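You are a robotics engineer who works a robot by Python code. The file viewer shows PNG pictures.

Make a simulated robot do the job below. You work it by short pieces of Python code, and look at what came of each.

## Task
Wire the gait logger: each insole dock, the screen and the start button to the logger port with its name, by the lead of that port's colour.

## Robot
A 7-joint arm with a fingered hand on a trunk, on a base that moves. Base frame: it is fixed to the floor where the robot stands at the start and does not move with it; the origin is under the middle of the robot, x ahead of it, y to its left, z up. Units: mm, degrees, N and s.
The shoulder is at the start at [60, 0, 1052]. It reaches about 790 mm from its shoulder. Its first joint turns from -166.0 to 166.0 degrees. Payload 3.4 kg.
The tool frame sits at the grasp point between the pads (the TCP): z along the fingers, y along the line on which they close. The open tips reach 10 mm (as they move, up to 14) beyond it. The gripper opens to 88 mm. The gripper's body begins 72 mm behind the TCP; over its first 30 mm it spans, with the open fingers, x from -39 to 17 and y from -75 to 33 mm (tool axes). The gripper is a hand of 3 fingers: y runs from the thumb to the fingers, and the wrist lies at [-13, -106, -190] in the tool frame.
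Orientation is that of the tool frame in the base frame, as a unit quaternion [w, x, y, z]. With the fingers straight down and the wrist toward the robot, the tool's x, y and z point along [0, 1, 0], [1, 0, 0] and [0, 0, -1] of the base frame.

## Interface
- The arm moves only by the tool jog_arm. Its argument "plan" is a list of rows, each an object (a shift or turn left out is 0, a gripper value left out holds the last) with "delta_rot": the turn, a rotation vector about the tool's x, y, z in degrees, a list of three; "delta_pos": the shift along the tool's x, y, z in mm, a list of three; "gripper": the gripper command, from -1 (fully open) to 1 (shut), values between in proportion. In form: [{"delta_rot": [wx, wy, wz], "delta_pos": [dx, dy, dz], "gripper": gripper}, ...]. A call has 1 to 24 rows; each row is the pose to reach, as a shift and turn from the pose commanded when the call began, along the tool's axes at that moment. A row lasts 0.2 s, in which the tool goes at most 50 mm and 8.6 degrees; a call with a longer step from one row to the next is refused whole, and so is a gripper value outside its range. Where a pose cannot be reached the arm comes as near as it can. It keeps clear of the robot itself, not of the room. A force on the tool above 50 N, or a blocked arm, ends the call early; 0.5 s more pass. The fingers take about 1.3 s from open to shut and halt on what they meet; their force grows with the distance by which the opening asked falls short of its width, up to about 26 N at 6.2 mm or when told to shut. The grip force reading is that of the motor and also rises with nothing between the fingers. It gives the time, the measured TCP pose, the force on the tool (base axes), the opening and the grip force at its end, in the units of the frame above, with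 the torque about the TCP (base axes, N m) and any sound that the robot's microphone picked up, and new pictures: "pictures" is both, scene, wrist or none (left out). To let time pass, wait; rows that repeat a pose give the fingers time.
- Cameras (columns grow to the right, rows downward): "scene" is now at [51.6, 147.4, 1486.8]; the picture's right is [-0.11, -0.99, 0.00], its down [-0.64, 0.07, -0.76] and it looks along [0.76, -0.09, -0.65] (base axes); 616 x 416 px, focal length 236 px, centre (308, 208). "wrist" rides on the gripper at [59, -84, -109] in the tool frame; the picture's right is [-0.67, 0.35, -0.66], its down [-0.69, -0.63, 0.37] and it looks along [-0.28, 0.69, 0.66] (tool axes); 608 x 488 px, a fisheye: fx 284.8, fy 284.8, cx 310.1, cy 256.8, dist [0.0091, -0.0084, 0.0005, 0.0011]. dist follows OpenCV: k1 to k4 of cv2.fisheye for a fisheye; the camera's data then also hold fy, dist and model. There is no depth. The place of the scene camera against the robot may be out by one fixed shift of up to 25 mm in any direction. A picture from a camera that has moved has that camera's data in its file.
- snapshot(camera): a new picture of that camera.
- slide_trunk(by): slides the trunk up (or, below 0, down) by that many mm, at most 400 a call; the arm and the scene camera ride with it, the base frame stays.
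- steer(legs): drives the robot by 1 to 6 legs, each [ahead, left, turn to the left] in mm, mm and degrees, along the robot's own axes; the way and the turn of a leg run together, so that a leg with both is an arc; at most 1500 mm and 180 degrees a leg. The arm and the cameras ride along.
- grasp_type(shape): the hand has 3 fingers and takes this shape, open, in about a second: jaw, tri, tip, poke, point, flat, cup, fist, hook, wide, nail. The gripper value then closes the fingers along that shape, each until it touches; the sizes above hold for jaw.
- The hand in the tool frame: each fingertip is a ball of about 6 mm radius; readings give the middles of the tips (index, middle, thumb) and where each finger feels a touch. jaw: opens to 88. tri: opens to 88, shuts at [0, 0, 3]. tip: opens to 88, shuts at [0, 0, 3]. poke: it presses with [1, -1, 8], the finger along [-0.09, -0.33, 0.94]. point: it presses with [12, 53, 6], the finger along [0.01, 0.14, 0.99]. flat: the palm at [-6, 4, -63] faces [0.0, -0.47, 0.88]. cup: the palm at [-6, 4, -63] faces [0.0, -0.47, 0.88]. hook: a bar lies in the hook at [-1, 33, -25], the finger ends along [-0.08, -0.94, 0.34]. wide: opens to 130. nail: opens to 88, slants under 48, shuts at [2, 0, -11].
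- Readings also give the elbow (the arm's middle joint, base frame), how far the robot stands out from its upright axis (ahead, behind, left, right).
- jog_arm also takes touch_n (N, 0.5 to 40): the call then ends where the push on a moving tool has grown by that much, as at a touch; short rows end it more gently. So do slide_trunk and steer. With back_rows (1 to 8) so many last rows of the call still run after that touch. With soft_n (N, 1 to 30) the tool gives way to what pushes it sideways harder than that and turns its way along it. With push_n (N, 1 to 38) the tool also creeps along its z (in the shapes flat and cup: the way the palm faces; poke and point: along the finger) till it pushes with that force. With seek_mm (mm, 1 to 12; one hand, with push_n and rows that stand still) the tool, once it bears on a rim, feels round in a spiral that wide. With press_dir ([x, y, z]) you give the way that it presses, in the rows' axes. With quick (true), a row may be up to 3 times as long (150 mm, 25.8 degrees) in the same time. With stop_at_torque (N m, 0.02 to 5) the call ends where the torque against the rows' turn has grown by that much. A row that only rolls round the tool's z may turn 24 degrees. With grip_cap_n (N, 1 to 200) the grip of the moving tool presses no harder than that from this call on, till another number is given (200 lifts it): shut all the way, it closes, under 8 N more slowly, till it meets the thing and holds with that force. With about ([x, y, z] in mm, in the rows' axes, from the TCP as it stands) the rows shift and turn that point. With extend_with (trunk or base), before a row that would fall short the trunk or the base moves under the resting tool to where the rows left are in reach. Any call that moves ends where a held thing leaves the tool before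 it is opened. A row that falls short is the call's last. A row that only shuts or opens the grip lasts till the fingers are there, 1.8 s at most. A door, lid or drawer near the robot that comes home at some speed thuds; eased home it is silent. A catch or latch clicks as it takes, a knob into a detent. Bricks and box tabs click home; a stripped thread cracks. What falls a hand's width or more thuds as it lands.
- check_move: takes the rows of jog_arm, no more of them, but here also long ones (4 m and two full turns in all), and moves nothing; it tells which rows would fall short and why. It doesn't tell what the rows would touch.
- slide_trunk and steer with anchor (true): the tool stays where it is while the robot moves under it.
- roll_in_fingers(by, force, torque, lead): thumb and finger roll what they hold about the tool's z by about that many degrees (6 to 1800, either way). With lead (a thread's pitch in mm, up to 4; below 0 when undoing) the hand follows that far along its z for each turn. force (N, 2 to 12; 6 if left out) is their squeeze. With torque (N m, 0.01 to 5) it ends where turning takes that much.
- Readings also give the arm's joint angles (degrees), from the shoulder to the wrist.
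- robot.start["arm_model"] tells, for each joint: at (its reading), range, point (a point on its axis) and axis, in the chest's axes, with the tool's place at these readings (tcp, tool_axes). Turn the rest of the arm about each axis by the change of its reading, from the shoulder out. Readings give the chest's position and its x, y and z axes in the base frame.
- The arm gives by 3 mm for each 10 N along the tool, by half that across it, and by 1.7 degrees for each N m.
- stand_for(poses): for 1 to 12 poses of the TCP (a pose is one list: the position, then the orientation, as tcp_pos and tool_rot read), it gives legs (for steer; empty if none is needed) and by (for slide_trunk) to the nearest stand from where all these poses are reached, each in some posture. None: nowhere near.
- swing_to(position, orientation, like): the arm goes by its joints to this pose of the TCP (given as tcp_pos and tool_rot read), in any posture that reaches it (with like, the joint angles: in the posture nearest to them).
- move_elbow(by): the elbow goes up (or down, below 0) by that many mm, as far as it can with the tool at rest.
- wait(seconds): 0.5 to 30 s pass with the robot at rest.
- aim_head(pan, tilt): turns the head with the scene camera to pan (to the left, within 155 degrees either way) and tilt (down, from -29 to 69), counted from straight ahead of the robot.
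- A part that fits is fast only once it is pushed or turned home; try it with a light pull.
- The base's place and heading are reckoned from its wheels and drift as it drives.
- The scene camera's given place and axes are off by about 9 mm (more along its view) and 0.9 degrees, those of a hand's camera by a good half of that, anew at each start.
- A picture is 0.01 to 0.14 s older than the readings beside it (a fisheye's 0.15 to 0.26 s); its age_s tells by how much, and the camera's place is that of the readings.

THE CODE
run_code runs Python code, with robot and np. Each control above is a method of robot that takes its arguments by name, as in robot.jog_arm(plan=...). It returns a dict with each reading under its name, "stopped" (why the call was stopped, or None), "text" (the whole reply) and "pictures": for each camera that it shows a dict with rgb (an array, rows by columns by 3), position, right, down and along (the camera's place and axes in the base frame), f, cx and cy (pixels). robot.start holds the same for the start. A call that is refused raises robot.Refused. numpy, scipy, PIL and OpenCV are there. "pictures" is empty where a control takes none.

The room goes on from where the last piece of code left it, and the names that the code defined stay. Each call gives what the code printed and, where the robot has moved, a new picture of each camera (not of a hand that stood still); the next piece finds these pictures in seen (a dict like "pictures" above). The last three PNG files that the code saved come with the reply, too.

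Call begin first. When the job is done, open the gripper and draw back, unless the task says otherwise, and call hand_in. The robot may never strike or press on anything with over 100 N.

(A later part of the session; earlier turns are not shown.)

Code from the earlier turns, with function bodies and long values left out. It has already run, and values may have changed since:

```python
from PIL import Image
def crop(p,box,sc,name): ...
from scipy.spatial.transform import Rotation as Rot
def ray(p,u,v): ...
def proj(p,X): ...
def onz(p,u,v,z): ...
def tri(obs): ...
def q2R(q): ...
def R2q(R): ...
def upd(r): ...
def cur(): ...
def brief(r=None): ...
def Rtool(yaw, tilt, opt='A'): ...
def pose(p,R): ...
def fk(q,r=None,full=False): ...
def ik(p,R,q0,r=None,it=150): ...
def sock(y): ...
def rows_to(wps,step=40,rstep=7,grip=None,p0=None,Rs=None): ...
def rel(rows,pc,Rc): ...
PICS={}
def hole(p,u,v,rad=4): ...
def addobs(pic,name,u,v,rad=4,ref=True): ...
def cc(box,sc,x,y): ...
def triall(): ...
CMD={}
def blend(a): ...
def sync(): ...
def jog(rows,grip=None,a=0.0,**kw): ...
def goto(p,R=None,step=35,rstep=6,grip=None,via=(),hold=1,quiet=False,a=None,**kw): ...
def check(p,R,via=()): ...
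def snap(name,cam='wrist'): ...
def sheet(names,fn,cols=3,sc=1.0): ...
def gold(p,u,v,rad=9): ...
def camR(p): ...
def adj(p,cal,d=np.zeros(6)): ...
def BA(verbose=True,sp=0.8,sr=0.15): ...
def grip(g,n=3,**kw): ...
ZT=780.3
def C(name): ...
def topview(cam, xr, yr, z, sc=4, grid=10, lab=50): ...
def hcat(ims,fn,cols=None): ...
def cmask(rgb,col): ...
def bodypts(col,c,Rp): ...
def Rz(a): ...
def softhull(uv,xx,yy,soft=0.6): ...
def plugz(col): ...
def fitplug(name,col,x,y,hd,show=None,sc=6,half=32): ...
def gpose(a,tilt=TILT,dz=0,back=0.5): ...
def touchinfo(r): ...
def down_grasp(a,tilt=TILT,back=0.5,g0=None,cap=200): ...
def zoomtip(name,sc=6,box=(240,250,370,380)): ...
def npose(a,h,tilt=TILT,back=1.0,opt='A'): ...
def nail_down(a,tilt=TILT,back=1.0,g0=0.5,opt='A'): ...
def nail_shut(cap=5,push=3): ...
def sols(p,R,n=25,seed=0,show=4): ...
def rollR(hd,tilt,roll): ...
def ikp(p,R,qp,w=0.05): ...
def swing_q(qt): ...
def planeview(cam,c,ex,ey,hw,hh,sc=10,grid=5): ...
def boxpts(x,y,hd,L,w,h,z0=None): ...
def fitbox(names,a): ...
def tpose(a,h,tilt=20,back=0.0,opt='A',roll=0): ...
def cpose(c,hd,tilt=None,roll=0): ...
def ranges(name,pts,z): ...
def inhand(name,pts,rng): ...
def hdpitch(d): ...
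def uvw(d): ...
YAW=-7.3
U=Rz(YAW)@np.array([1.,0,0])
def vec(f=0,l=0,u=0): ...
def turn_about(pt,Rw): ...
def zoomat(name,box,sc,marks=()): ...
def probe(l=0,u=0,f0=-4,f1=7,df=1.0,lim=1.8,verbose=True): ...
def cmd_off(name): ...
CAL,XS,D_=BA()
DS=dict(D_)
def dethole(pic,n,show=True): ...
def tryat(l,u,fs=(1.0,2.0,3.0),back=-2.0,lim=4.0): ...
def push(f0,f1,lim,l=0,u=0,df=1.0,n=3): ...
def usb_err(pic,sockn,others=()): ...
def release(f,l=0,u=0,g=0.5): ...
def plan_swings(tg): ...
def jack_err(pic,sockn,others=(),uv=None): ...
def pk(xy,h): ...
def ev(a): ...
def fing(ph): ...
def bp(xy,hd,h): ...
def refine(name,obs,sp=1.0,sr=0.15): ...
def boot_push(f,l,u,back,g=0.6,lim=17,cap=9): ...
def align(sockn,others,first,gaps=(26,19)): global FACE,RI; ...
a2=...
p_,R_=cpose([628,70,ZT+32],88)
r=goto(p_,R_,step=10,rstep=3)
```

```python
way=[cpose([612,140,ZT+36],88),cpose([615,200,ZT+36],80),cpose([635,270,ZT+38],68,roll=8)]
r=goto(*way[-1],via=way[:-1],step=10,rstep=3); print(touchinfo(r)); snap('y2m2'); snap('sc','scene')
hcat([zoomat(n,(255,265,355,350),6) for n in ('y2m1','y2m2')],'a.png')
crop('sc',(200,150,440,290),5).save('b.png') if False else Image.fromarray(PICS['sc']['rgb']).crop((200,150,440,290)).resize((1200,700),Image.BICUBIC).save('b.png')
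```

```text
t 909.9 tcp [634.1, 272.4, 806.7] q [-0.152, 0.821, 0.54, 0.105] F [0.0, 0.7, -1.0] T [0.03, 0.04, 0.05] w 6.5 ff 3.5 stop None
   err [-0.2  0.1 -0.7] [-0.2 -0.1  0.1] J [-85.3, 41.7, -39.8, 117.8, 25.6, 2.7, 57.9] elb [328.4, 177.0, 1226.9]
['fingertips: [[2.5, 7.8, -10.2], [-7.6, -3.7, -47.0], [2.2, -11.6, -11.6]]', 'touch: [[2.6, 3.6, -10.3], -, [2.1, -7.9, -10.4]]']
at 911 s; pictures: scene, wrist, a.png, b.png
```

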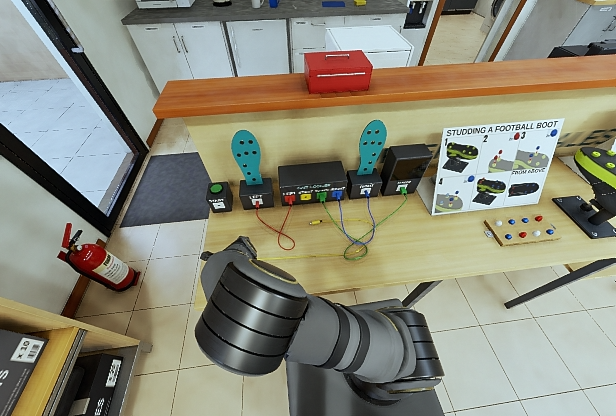

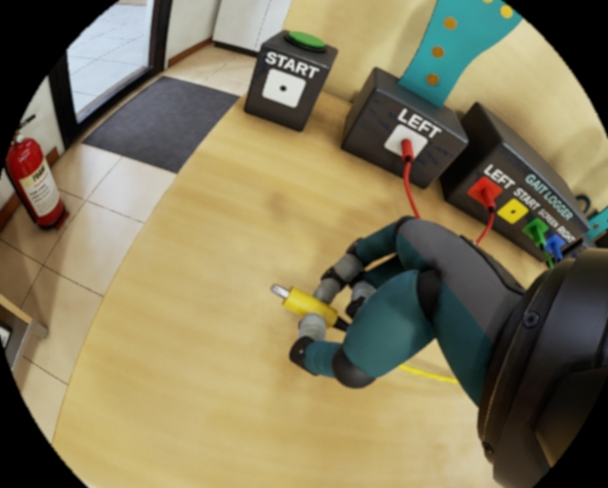

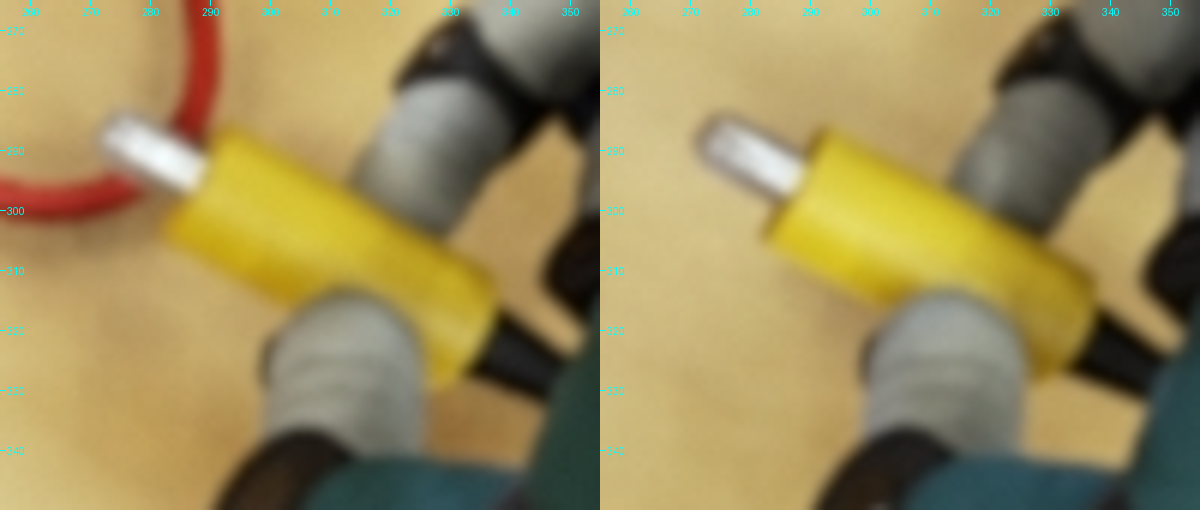

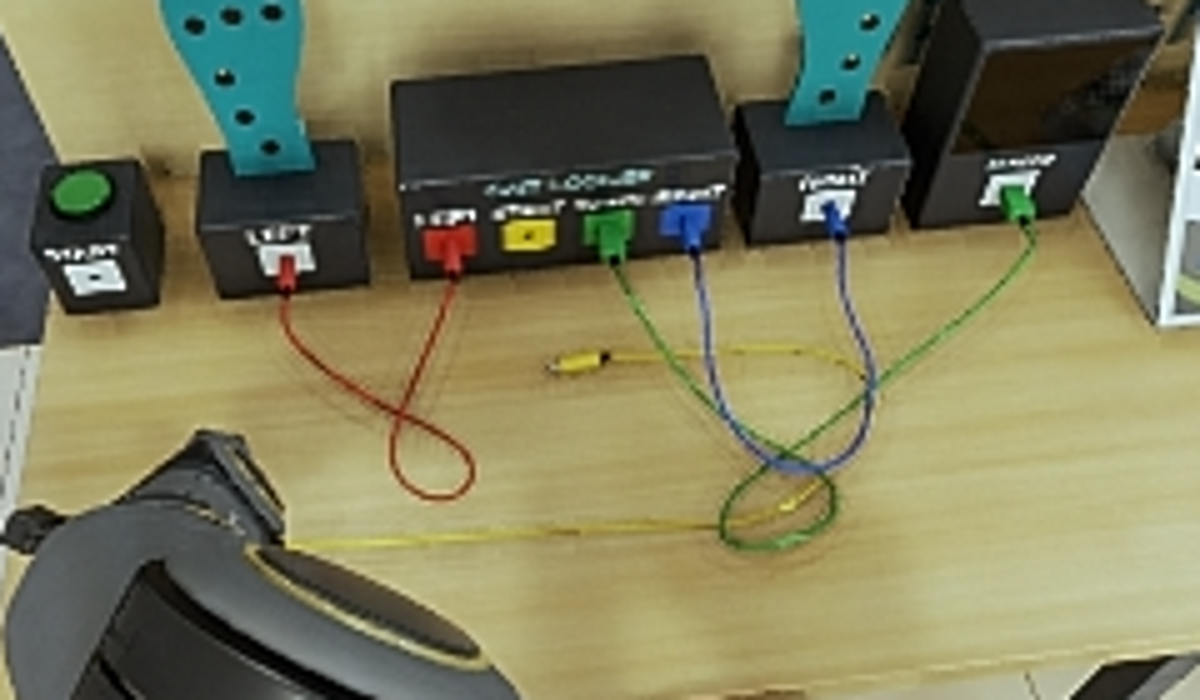

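```python
for cap in (9,12):
    r=grip(1.0,5,grip_cap_n=cap); print(cap,r['finger_force'],r['gripper_width'],touchinfo(r))
print(r['text'])
way=[cpose([660,315,ZT+38],50,roll=15),cpose([700,335,ZT+38],22,roll=20),cpose(XS['dStart']-110*U+[0,0,-4],YAW,roll=25)]
t=check(*way[-1],via=way[:-1])
if 'every row' in t:
    r=goto(*way[-1],via=way[:-1],step=10,rstep=3); print(touchinfo(r)); snap('y2m3')
    hcat([zoomat(n,(255,265,355,350),6) for n in ('y2m2','y2m3')],'a.png')
```

```text
9 4.2 6.4 ['fingertips: [[2.5, 7.8, -10.2], [-7.6, -3.7, -47.0], [2.2, -11.6, -11.6]]', 'touch: [[4.1, 3.5, -9.6], -, [2.5, -8.1, -9.1]]']
12 5.7 5.9 ['fingertips: [[2.5, 7.8, -10.2], [-7.1, -3.1, -48.7], [3.4, -12.3, -12.0]]', 'touch: [[1.5, 4.1, -9.6], -, [2.6, -7.7, -10.4]]']
time_s: 916.1
tcp_pos: [634.2, 272.3, 806.4]
tool_rot: [-0.152, 0.821, 0.54, 0.105]
ft_force: [0.3, -0.4, 0.3]
mean force: [0.15, -0.17, 0.09]
torque: [0.01, 0.0, 0.0]
gripper_width: 5.9
finger_force: 5.7
shape: nail
fingertips: [[2.5, 7.8, -10.2], [-7.1, -3.1, -48.7], [3.4, -12.3, -12.0]]
touch: [[1.5, 4.1, -9.6], -, [2.6, -7.7, -10.4]]
joint angles: [-85.3, 41.7, -39.8, 117.8, 25.6, 2.7, 57.9]
elbow: [328.4, 177.0, 1226.9]
joints allow a turn about the tool's z of: [150.0, -360.0]
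trunk travel left (down, up): [-523.0, 67.0]
robot x, y, heading: [214.5, -1.8, -6.0]
stands out: [435.0, 263.0, 371.0, 268.0]
chest position: [212.3, -1.0, 1050.1]
chest axes: [[0.9946, -0.1039, 0.0005], [0.1039, 0.9946, -0.0012], [-0.0004, 0.0012, 1.0]]
head pan, tilt: [-8.0, 52.0]
every row is in reach
fingertips at the last pose, as now bent (base frame): [[733.0, 327.0, 814.0], [710.0, 326.0, 848.0], [734.0, 344.0, 824.0]]
t 922.7 tcp [734.8, 338.3, 806.9] q [-0.202, 0.957, -0.099, 0.181] F [0.8, 0.1, -0.6] T [0.01, -0.02, 0.01] w 5.6 ff 5.8 stop None
   err [-1.  -0.1 -3.4] [0.  0.2 0. ] J [-73.5, 78.9, -58.1, 51.4, 39.4, 67.9, 138.3] elb [400.0, 220.2, 1080.2]
['fingertips: [[2.5, 7.8, -10.2], [-7.1, -3.1, -48.7], [3.4, -12.3, -12.0]]', 'touch: [[1.7, 4.1, -7.2], -, [2.2, -7.3, -9.2]]']
at 923 s; pictures: scene, wrist, a.png
```

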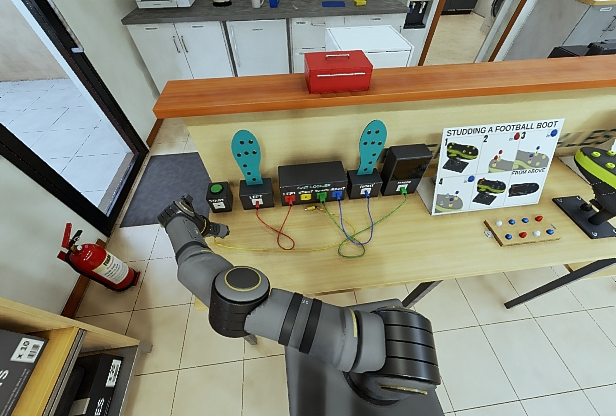

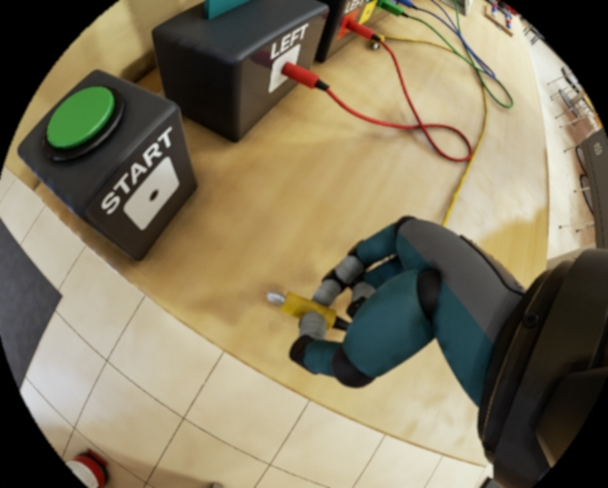

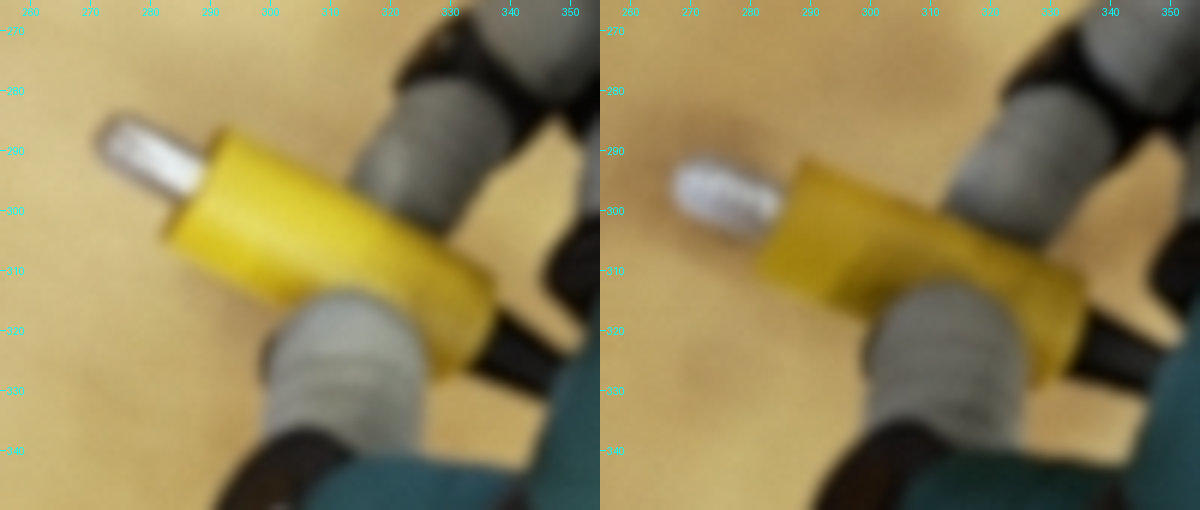

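```python
snap('sc','scene')
topview(C('sc'),(480,880),(-300,420),ZT+3,sc=2).save('a.png')
Image.fromarray(PICS['y2m3']['rgb']).crop((320,0,540,230)).resize((880,920),Image.BICUBIC).save('b.png')
```

```text
at 924 s; pictures: a.png, b.png
```

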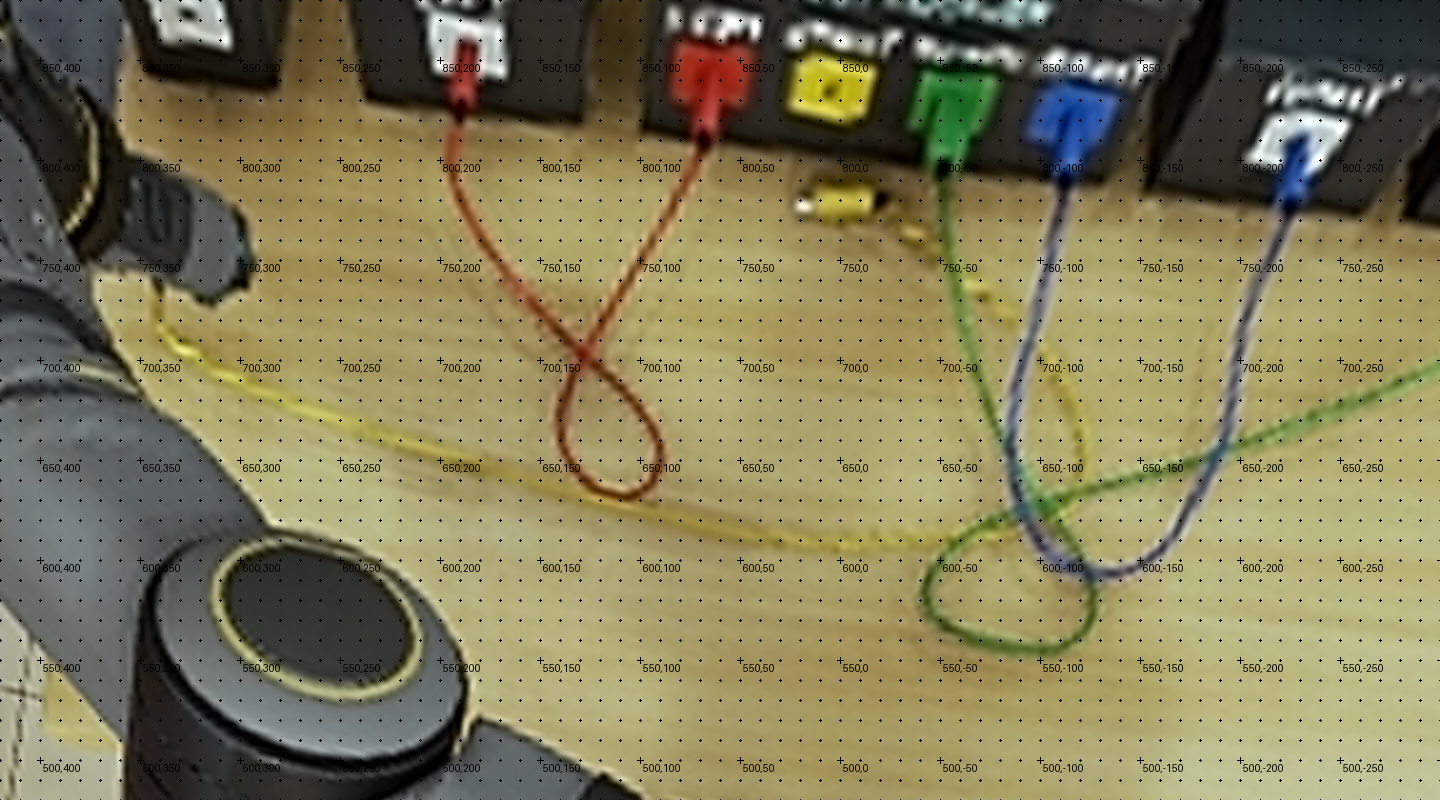

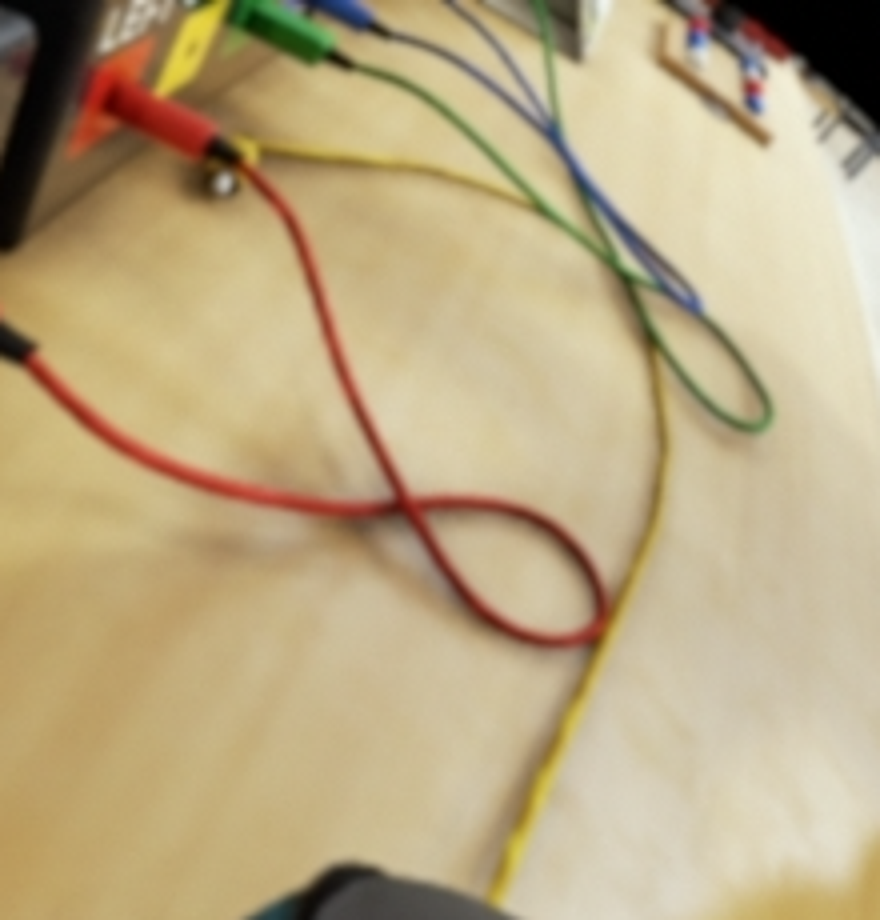

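```python
aS=[725,295,35]
way=[cpose([730,315,ZT+36],15,roll=10),npose(aS,22,20,back=0)]
t=check(*npose(aS,5,20,back=0),via=way)
if 'every row' in t:
    r=goto(*way[-1],via=way[:-1],step=8,rstep=3); print(touchinfo(r))
    for h in np.arange(16,2,-1.5):
        pp,RR=npose(aS,h,20,0); r=jog([(pp,RR)]*2); r=jog([(pp,RR)]*2)
        if r['mean force'][2]>1.5: break
    print(h,r['mean force'],r['tcp_pos'],touchinfo(r)); snap('y2set')
    hcat([zoomat(n,(255,265,355,350),6) for n in ('y2shut','y2set')],'a.png')
```

```text
every row is in reach
fingertips at the last pose, as now bent (base frame): [[729.0, 290.0, 784.0], [706.0, 285.0, 817.0], [718.0, 305.0, 786.0]]
t 927.9 tcp [725.3, 296.1, 790.4] q [-0.051, 0.939, 0.295, 0.167] F [0.4, 0.0, 0.4] T [-0.01, -0.02, 0.0] w 5.5 ff 5.6 stop None
   err [-1.2  0.  -0.9] [-0.1 -0.2 -0.1] J [-89.1, 76.8, -59.1, 79.0, 24.2, 39.9, 103.9] elb [332.2, 242.5, 1092.2]
['fingertips: [[2.6, 7.2, -10.7], [-7.0, -2.5, -49.0], [3.4, -12.3, -12.0]]', 'touch: [[1.0, 3.1, -6.6], -, [1.7, -7.6, -10.6]]']
10.0 [-0.16, 0.56, 1.97] [725.4, 296.2, 779.0] ['fingertips: [[3.8, 6.9, -10.4], [-7.0, -2.5, -49.0], [1.8, -12.0, -11.1]]', 'touch: [[-0.2, 3.0, -7.3], -, [2.5, -8.0, -10.4]]']
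at 935 s; pictures: scene, wrist, a.png
```

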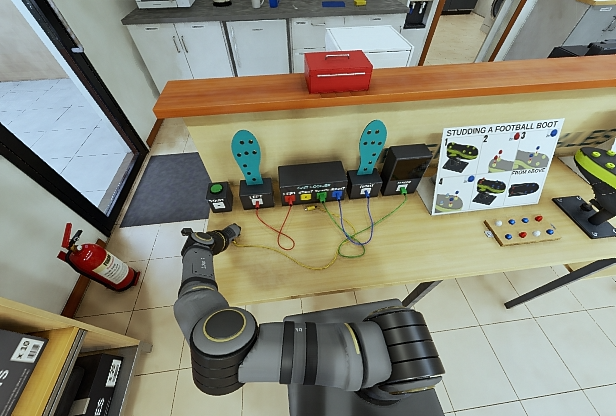

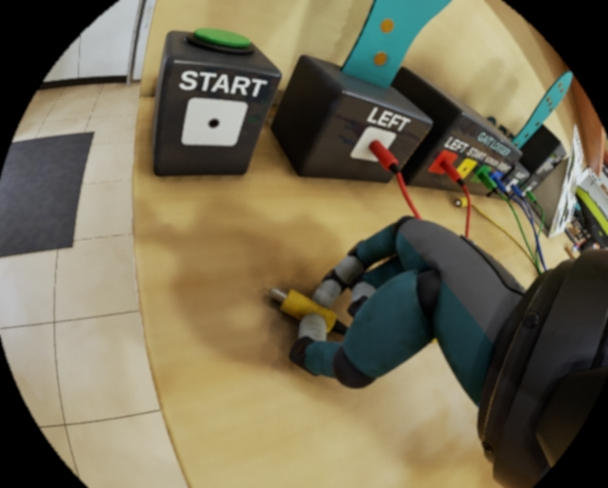

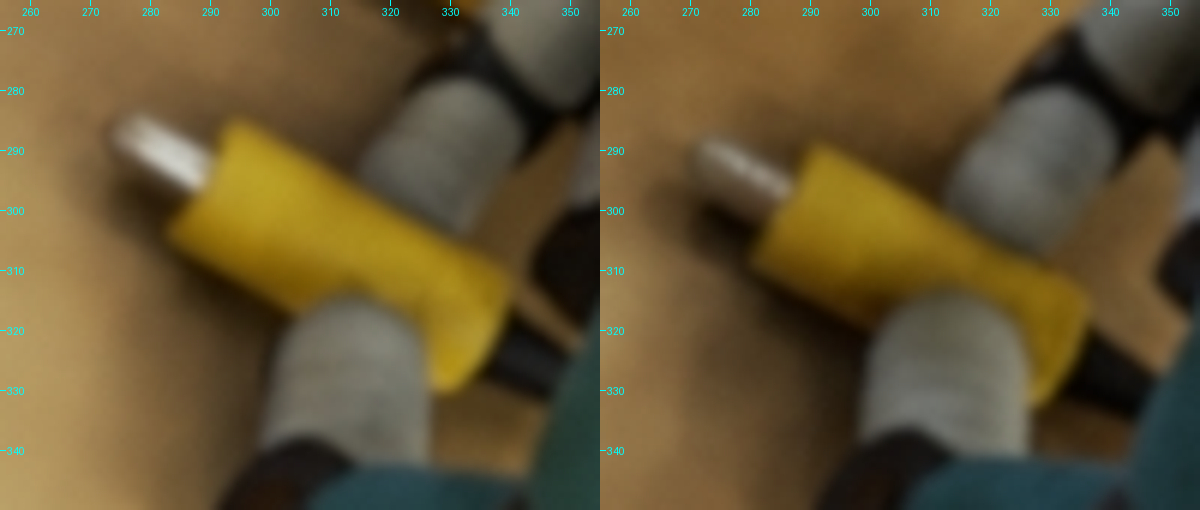

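```python
r=grip(0.62,4); print(touchinfo(r),r['mean force']); upd(robot.wait(seconds=1)); snap('o1')
r=grip(0.5,3); print(touchinfo(r),r['mean force']); upd(robot.wait(seconds=1.5)); snap('o2')
hcat([zoomat(n,(245,245,365,365),5) for n in ('o1','o2')],'a.png')
```

```text
['fingertips: [[3.0, 13.5, -10.0], [-6.9, -3.3, -39.7], [2.2, -15.6, -11.2]]'] [0.06, 0.09, 0.65]
['fingertips: [[2.4, 17.6, -9.8], [-6.9, -3.3, -39.7], [2.0, -18.0, -11.4]]'] [-0.13, -0.04, -0.29]
at 941 s; pictures: scene, wrist, a.png
```

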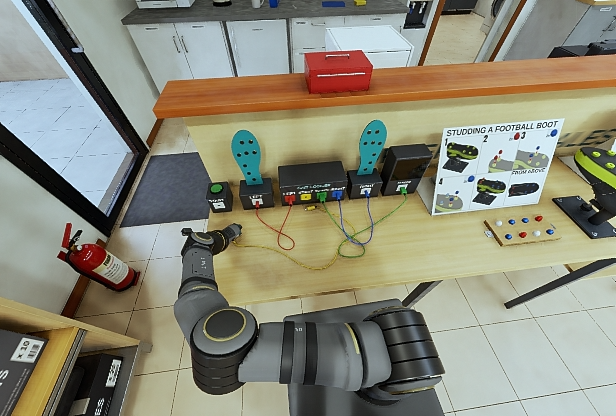

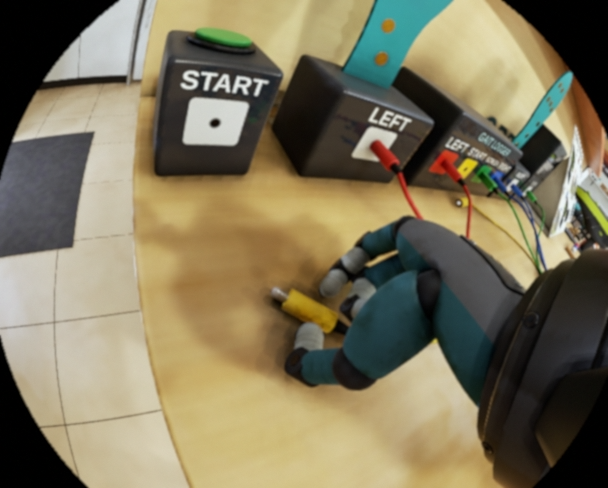

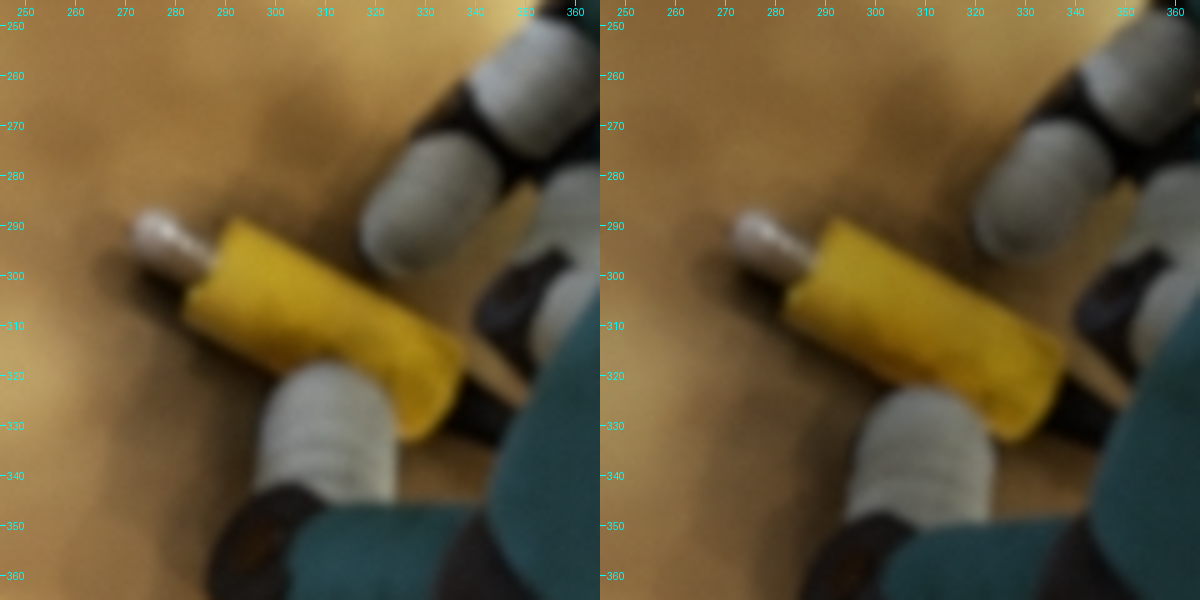

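```python
r=goto(CMD['p']+[-5,-5,40],CMD['R'],step=8,quiet=True)
way=[cpose([690,220,900],50)]
pp,RR=cpose([690,-10,880],83)
t=check(pp,RR,via=way)
if 'every row' in t:
    r=goto(pp,RR,via=way,step=30,rstep=6); snap('y1v'); DS['y1v']=0.6*cmd_off('y1v')
    a1,im=fitplug('y1v','y',775,0,100); print(a1, uvw(np.array([a1[0],a1[1],786])-XS['lStart']))
    topview(C('y1v'),(600,840),(-160,160),ZT+4,sc=4).save('a.png'); im.save('b.png')
```

```text
every row is in reach
fingertips at the last pose, as now bent (base frame): [[707.0, -12.0, 878.0], [685.0, -28.0, 903.0], [672.0, -8.0, 880.0]]
t 945.6 tcp [690.3, -8.9, 868.3] q [-0.115, 0.738, 0.652, 0.128] F [-1.0, -0.6, 0.4] T [0.0, -0.01, -0.01] w 22.1 ff 0.0 stop None
   err [ 0.1 -0.8 -0.7] [-0.2  0.2 -0.1] J [5.7, 18.5, -0.1, 129.2, -75.5, -19.4, 83.0] elb [384.2, -33.1, 1286.4]
[777.64  -1.61  90.26] [-22.28 -15.65 -39.41]
at 946 s; pictures: scene, wrist, a.png, b.png
```

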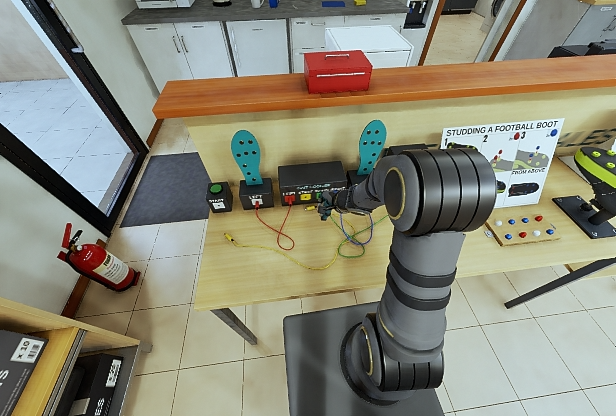

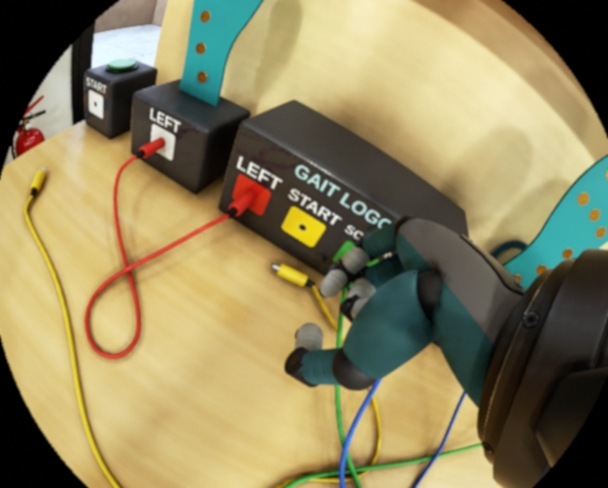

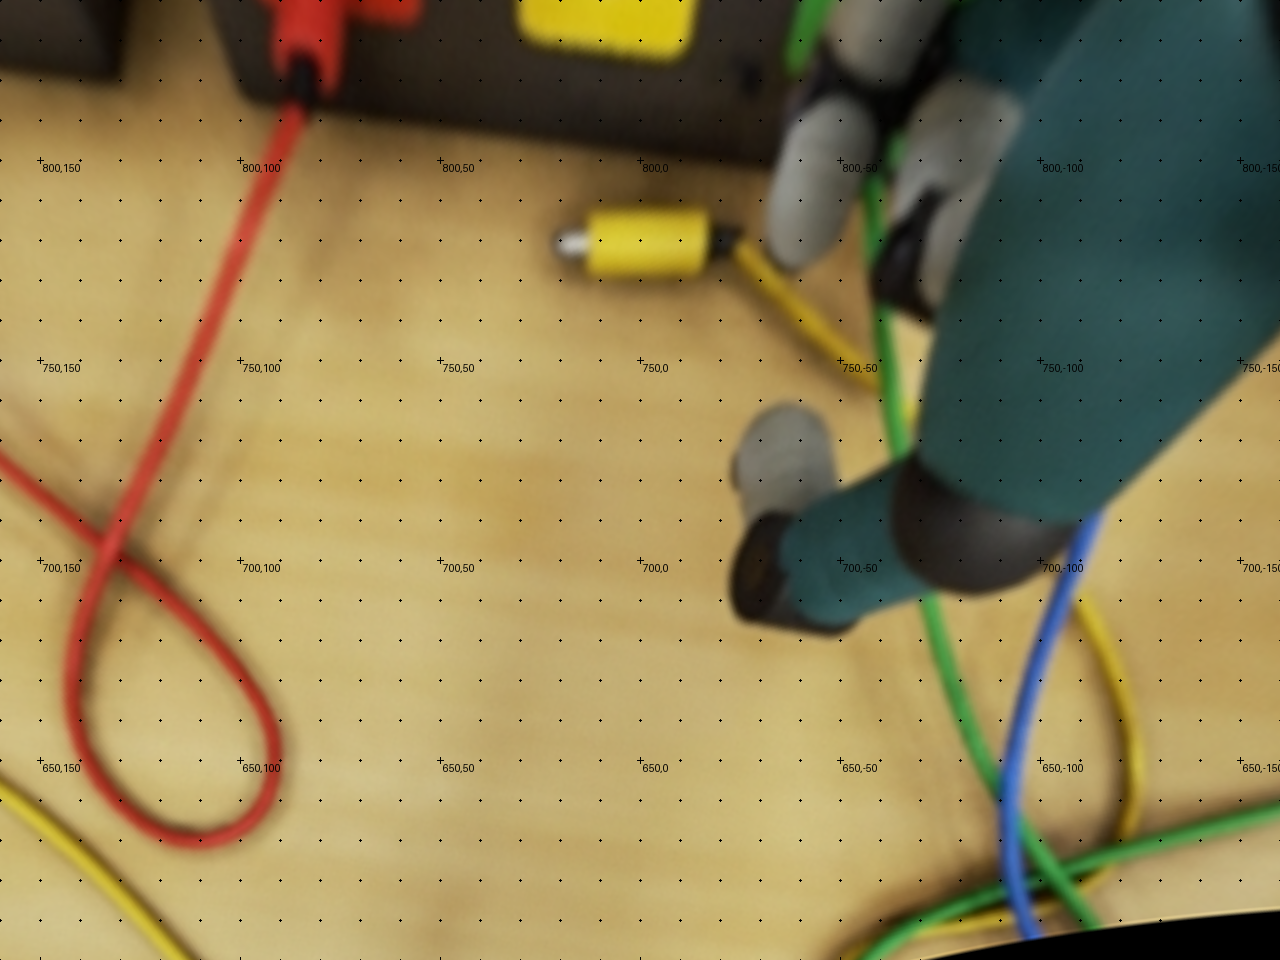

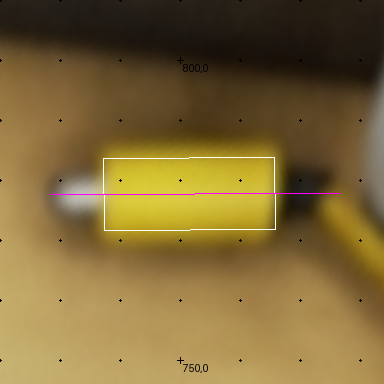

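```python
R0=np.array([[0,1,0],[1,0,0],[0,0,-1.]]).T
RP=Rz(YAW)@Rot.from_euler('x',-8,degrees=True).as_matrix()@Rot.from_euler('y',-12,degrees=True).as_matrix()@R0
print(RP.round(2))
r=goto([670,5,885],RP,step=15,rstep=5)
r=upd(robot.grasp_type(shape='point')); sync(); print(r['text'])
snap('pt0')
```

```text
[[ 0.13  0.97  0.19]
 [ 0.98 -0.1  -0.16]
 [-0.14  0.21 -0.97]]
t 948.1 tcp [668.8, 5.0, 883.5] q [0.124, 0.741, 0.66, 0.017] F [0.4, -0.2, -0.2] T [0.0, 0.01, 0.02] w 22.1 ff 0.0 stop None
   err [-1.2  0.  -1.5] [ 0.  -0.  -0.2] J [-69.1, 16.4, -55.1, 141.1, 28.2, -17.4, -11.9] elb [341.9, 61.2, 1294.0]
time_s: 949.7
tcp_pos: [668.9, 5.2, 883.4]
tool_rot: [0.123, 0.74, 0.661, 0.017]
ft_force: [-0.4, -0.5, 0.6]
torque: [-0.07, 0.0, -0.01]
gripper_width: 0.1
finger_force: 0.0
shape: point
fingertips: [[10.3, 55.2, -1.5], [-7.9, -7.5, -43.1], [16.3, 28.2, -23.6]]
joint angles: [-69.1, 16.5, -55.1, 141.0, 28.2, -17.4, -11.9]
elbow: [340.3, 59.1, 1293.9]
trunk travel left (down, up): [-523.0, 67.0]
robot x, y, heading: [214.5, -1.8, -6.0]
stands out: [514.0, 263.0, 273.0, 268.0]
chest position: [211.9, -1.7, 1051.3]
chest axes: [[0.9946, -0.1039, 0.0005], [0.1039, 0.9946, -0.0008], [-0.0004, 0.0008, 1.0]]
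head pan, tilt: [-8.0, 52.0]
at 950 s; pictures: scene, wrist
```

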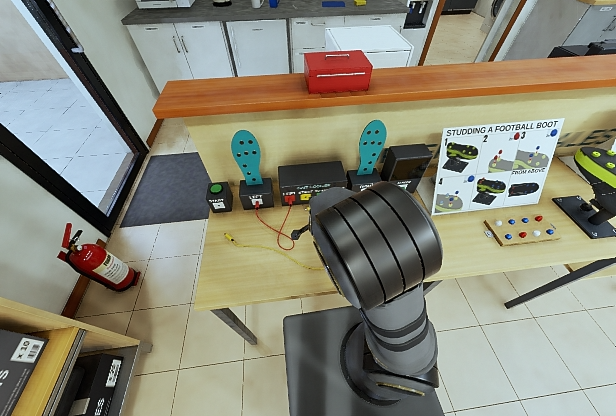

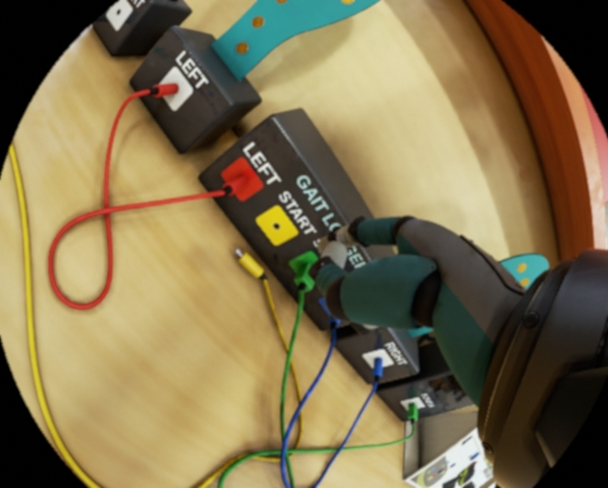

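```python
TIP=np.array([10.3,55.2,-1.5])
def fpose(p): return np.array(p,float)-RP@TIP,RP
way=[fpose([765,-1,ZT+45]),fpose([787,-2,ZT+24])]
t=check(*fpose([700,5,ZT+8]),via=way+[fpose([792,-2,ZT+8])])
if 'every row' in t:
    r=goto(*way[0],step=15); r=goto(*way[1],step=5,touch_n=3); print(r['stopped'],touchinfo(r))
    snap('pt1'); pc,Rc=cur(); print(pc+Rc@TIP)
    hcat([zoomat('pt1',(250,170,400,320),5)],'a.png')
```

```text
every row is in reach
fingertips at the last pose, as now bent (base frame): [[699.0, 6.0, 787.0], [630.0, 0.0, 824.0], [669.0, 16.0, 802.0]]
t 952.0 tcp [710.7, -4.3, 815.0] q [0.123, 0.74, 0.661, 0.017] F [0.4, 0.2, 0.2] T [-0.01, 0.01, 0.01] w 80.6 ff 0.0 stop None
   err [0.5 1.8 1.1] [0.1 0.1 0. ] J [-44.2, 35.5, -33.0, 129.8, 12.6, -25.2, 8.0] elb [419.7, 84.3, 1244.3]
t 953.9 tcp [732.5, -6.8, 794.1] q [0.123, 0.74, 0.661, 0.017] F [0.1, -0.2, 0.4] T [0.01, 0.0, -0.01] w 80.6 ff 0.1 stop None
   err [0.3 0.3 1.2] [0.1 0.1 0. ] J [-40.5, 41.8, -30.2, 123.7, 11.7, -25.5, 10.1] elb [445.8, 87.9, 1224.3]
None ['fingertips: [[10.8, 53.2, -0.4], [-8.7, -5.3, -48.5], [15.4, 26.0, -21.9]]']
[787.38  -1.73 805.33]
at 954 s; pictures: scene, wrist, a.png
```

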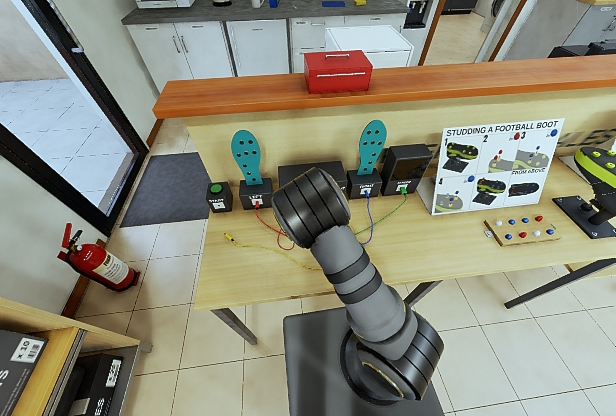

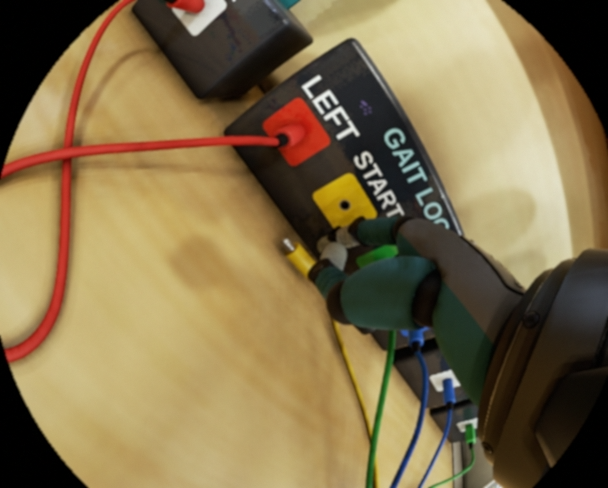

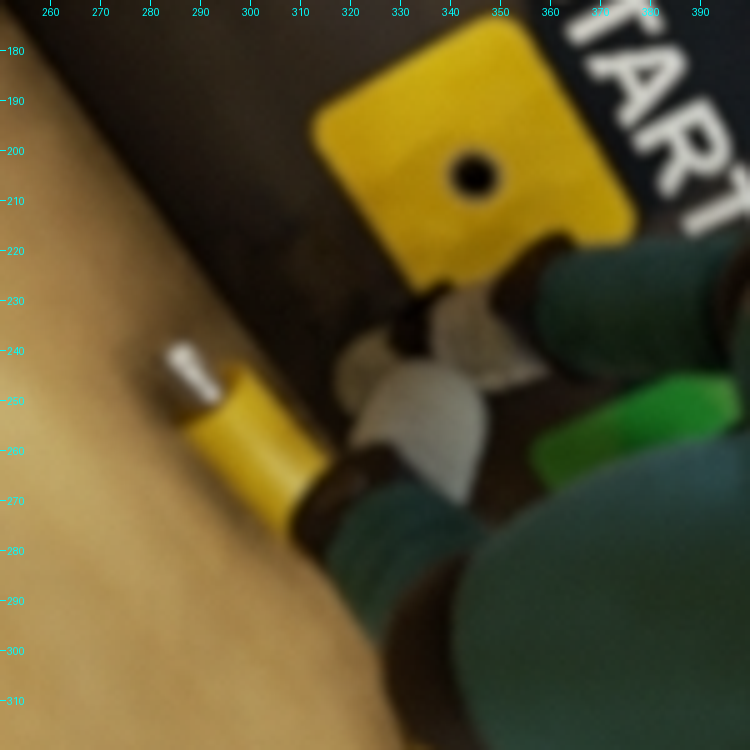

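```python
TIP=np.array([10.8,53.2,-0.4])
r=goto(*fpose([791.5,-2,ZT+8]),step=3,touch_n=3); print(r['stopped'],touchinfo(r))
if not r['stopped']:
    r=goto(*fpose([745,0,ZT+8]),step=3,touch_n=4); print(r['stopped'],touchinfo(r))
snap('pt2'); pc,Rc=cur(); print(pc+Rc@TIP)
topview(C('pt2'),(660,820),(-100,100),ZT+6,sc=4).save('a.png')
```

```text
t 956.1 tcp [740.1, -6.9, 777.9] q [0.124, 0.74, 0.66, 0.017] F [0.2, 0.7, 0.8] T [-0.01, 0.02, 0.03] w 80.6 ff 0.0 stop None
   err [ 1.7  0.7 -0.6] [ 0.  -0.  -0.1] J [-38.7, 45.5, -28.7, 120.7, 11.6, -26.2, 11.1] elb [454.8, 87.4, 1211.4]
None ['fingertips: [[10.8, 53.2, -0.4], [-8.7, -5.3, -48.5], [15.4, 26.0, -21.9]]']
t 959.9 tcp [693.0, -5.7, 780.6] q [0.124, 0.74, 0.661, 0.018] F [-0.6, 0.9, -0.1] T [0.01, 0.01, 0.0] w 80.6 ff 0.1 stop None
   err [ 1.1 -0.1  2.1] [ 0.1 -0.1  0. ] J [-43.3, 41.5, -30.3, 131.4, 12.6, -32.1, 11.8] elb [438.1, 99.7, 1225.6]
None ['fingertips: [[10.8, 53.2, -0.4], [-8.7, -5.3, -48.5], [15.4, 26.0, -21.9]]']
[745.98  -0.11 790.53]
at 960 s; pictures: scene, wrist, a.png
```

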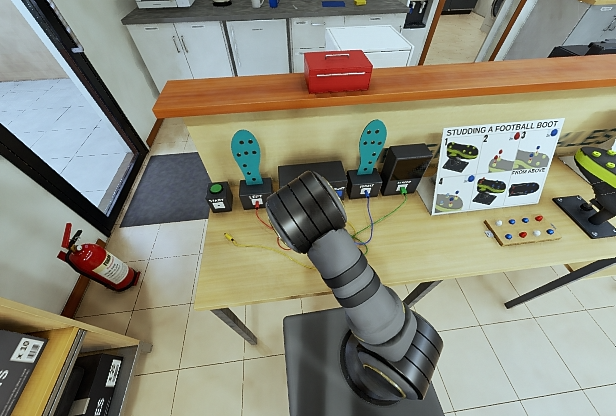

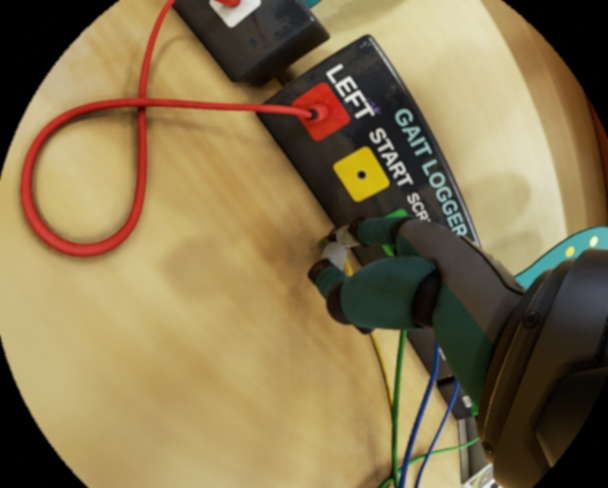

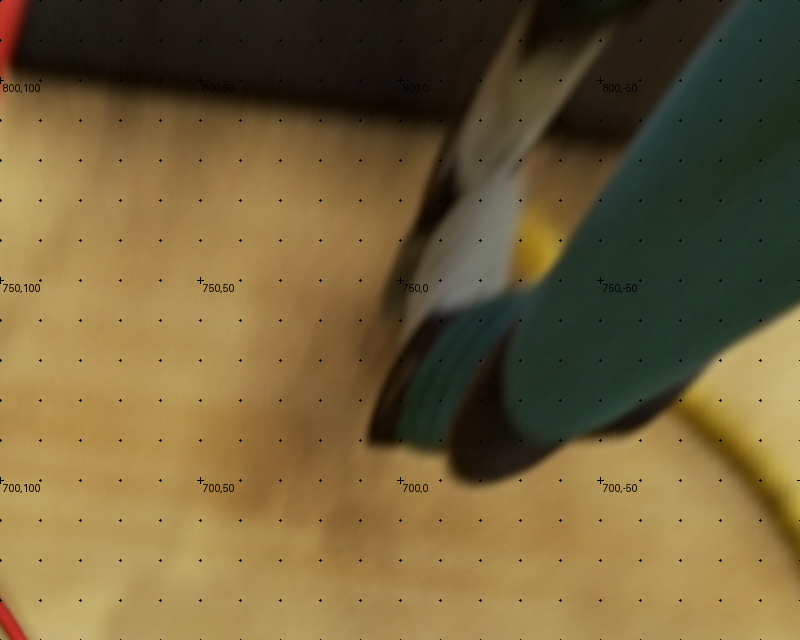

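```python
r=goto(*fpose([742,4,ZT+35]),step=6,quiet=True)
r=goto(*fpose([745,30,ZT+85]),step=12); snap('pt3'); DS['pt3']=0.6*cmd_off('pt3')
topview(C('pt3'),(640,820),(-140,80),ZT+6,sc=4).save('a.png')
```

```text
t 963.3 tcp [693.1, 21.9, 855.8] q [0.124, 0.74, 0.661, 0.018] F [0.0, 0.3, -0.2] T [-0.01, 0.01, -0.05] w 80.6 ff 0.0 stop None
   err [ 1.2 -2.5  0.3] [ 0.1 -0.1  0. ] J [-60.9, 26.4, -44.2, 134.7, 25.3, -18.7, -2.5] elb [369.1, 91.3, 1270.6]
at 964 s; pictures: scene, wrist, a.png
```

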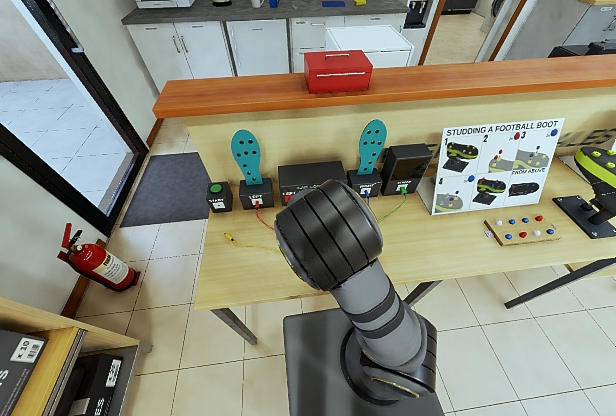

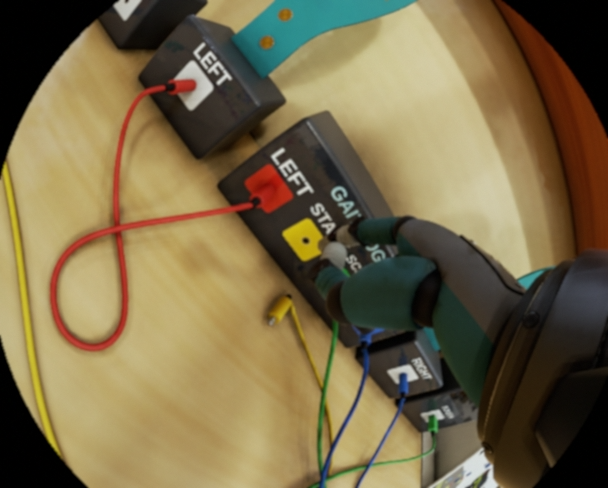

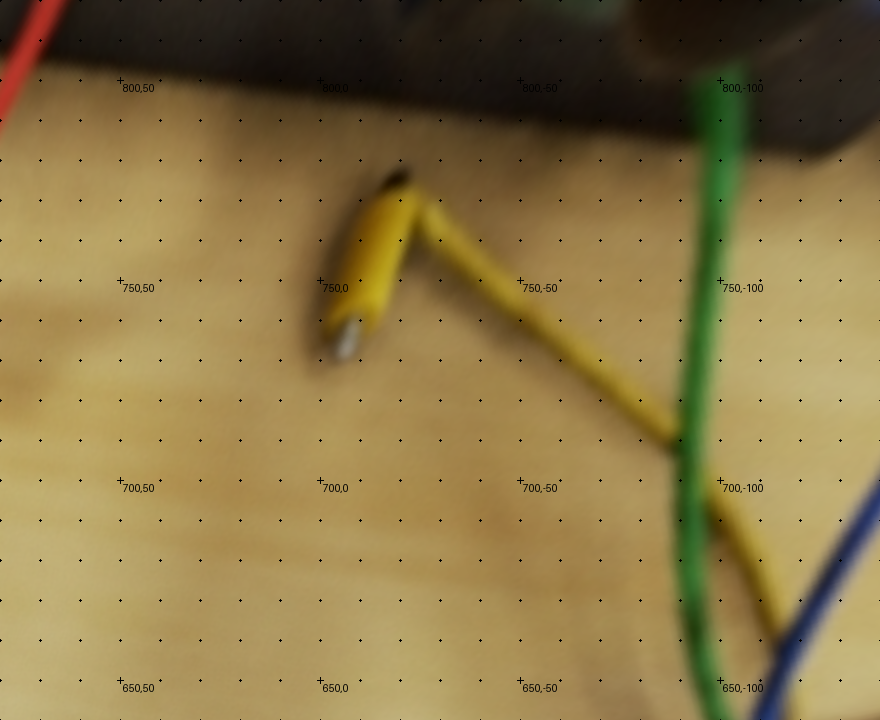

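```python
a1,im=fitplug('pt3','y',755,-13,160); print(a1); im.save('b.png')
RP=Rz(-15)@Rot.from_euler('x',-24,degrees=True).as_matrix()@Rot.from_euler('y',-6,degrees=True).as_matrix()@R0
for nm,p in dict(thumb=[15.4,26,-21.9],mid=[-8.7,-5.3,-48.5],midk=[-8,35,-35],cam=[59,-84,-109],wrist=[-13,-106,-190]).items(): print(nm,(RP@(np.array(p)-TIP)).round(0))
c=np.array(a1[:2]); d=np.array([np.cos(np.radians(a1[2])),np.sin(np.radians(a1[2]))]); nrm=np.array([-d[1],d[0]])
apex=c-22*d; S=c+7*d+16*nrm; print(apex,S)
way=[fpose([S[0],S[1]+22,ZT+50]),fpose([S[0],S[1]+3,ZT+24]),fpose([S[0],S[1],ZT+16]),fpose([S[0],S[1],ZT+7])]
t=check(*way[-1],via=way[:-1])
if 'every row' in t:
    r=goto(*way[0],step=12,rstep=4); r=goto(*way[-1],via=way[1:-1],step=4,touch_n=2.5); print(r['stopped'],touchinfo(r))
    snap('pt4'); pc,Rc=cur(); print(pc+Rc@TIP)
```

```text
[756.54 -18.31 151.1 ]
thumb [-25.  19.  15.]
mid [-61.  16.  46.]
midk [-22.   2.  37.]
cam [-122.  118.   66.]
wrist [-160.   93.  167.]
[775.8  -28.94] [742.67 -28.93]
every row is in reach
fingertips at the last pose, as now bent (base frame): [[743.0, -29.0, 788.0], [682.0, -13.0, 833.0], [718.0, -11.0, 803.0]]
t 965.4 tcp [690.2, -5.2, 830.3] q [0.167, 0.768, 0.604, -0.133] F [0.4, 0.1, 0.5] T [-0.04, 0.0, -0.02] w 80.6 ff 0.1 stop None
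   err [ 1.8 -0.1  1.1] [ 0.  -0.   0.1] J [-81.3, 57.3, -64.2, 124.4, 46.1, 5.2, -4.8] elb [363.0, 205.2, 1180.1]
t 968.9 tcp [689.8, -27.3, 786.7] q [0.167, 0.768, 0.604, -0.133] F [-0.1, -0.8, -0.1] T [0.0, -0.02, 0.0] w 80.6 ff 0.1 stop None
   err [ 1.4 -0.2  0.5] [ 0.  -0.   0.1] J [-69.5, 56.8, -52.5, 123.6, 45.0, -5.2, -5.3] elb [399.0, 182.6, 1173.5]
None ['fingertips: [[10.8, 53.2, -0.4], [-8.7, -5.3, -48.5], [15.4, 26.0, -21.9]]']
[742.75 -28.42 788.78]
at 969 s; pictures: scene, wrist, b.png
```

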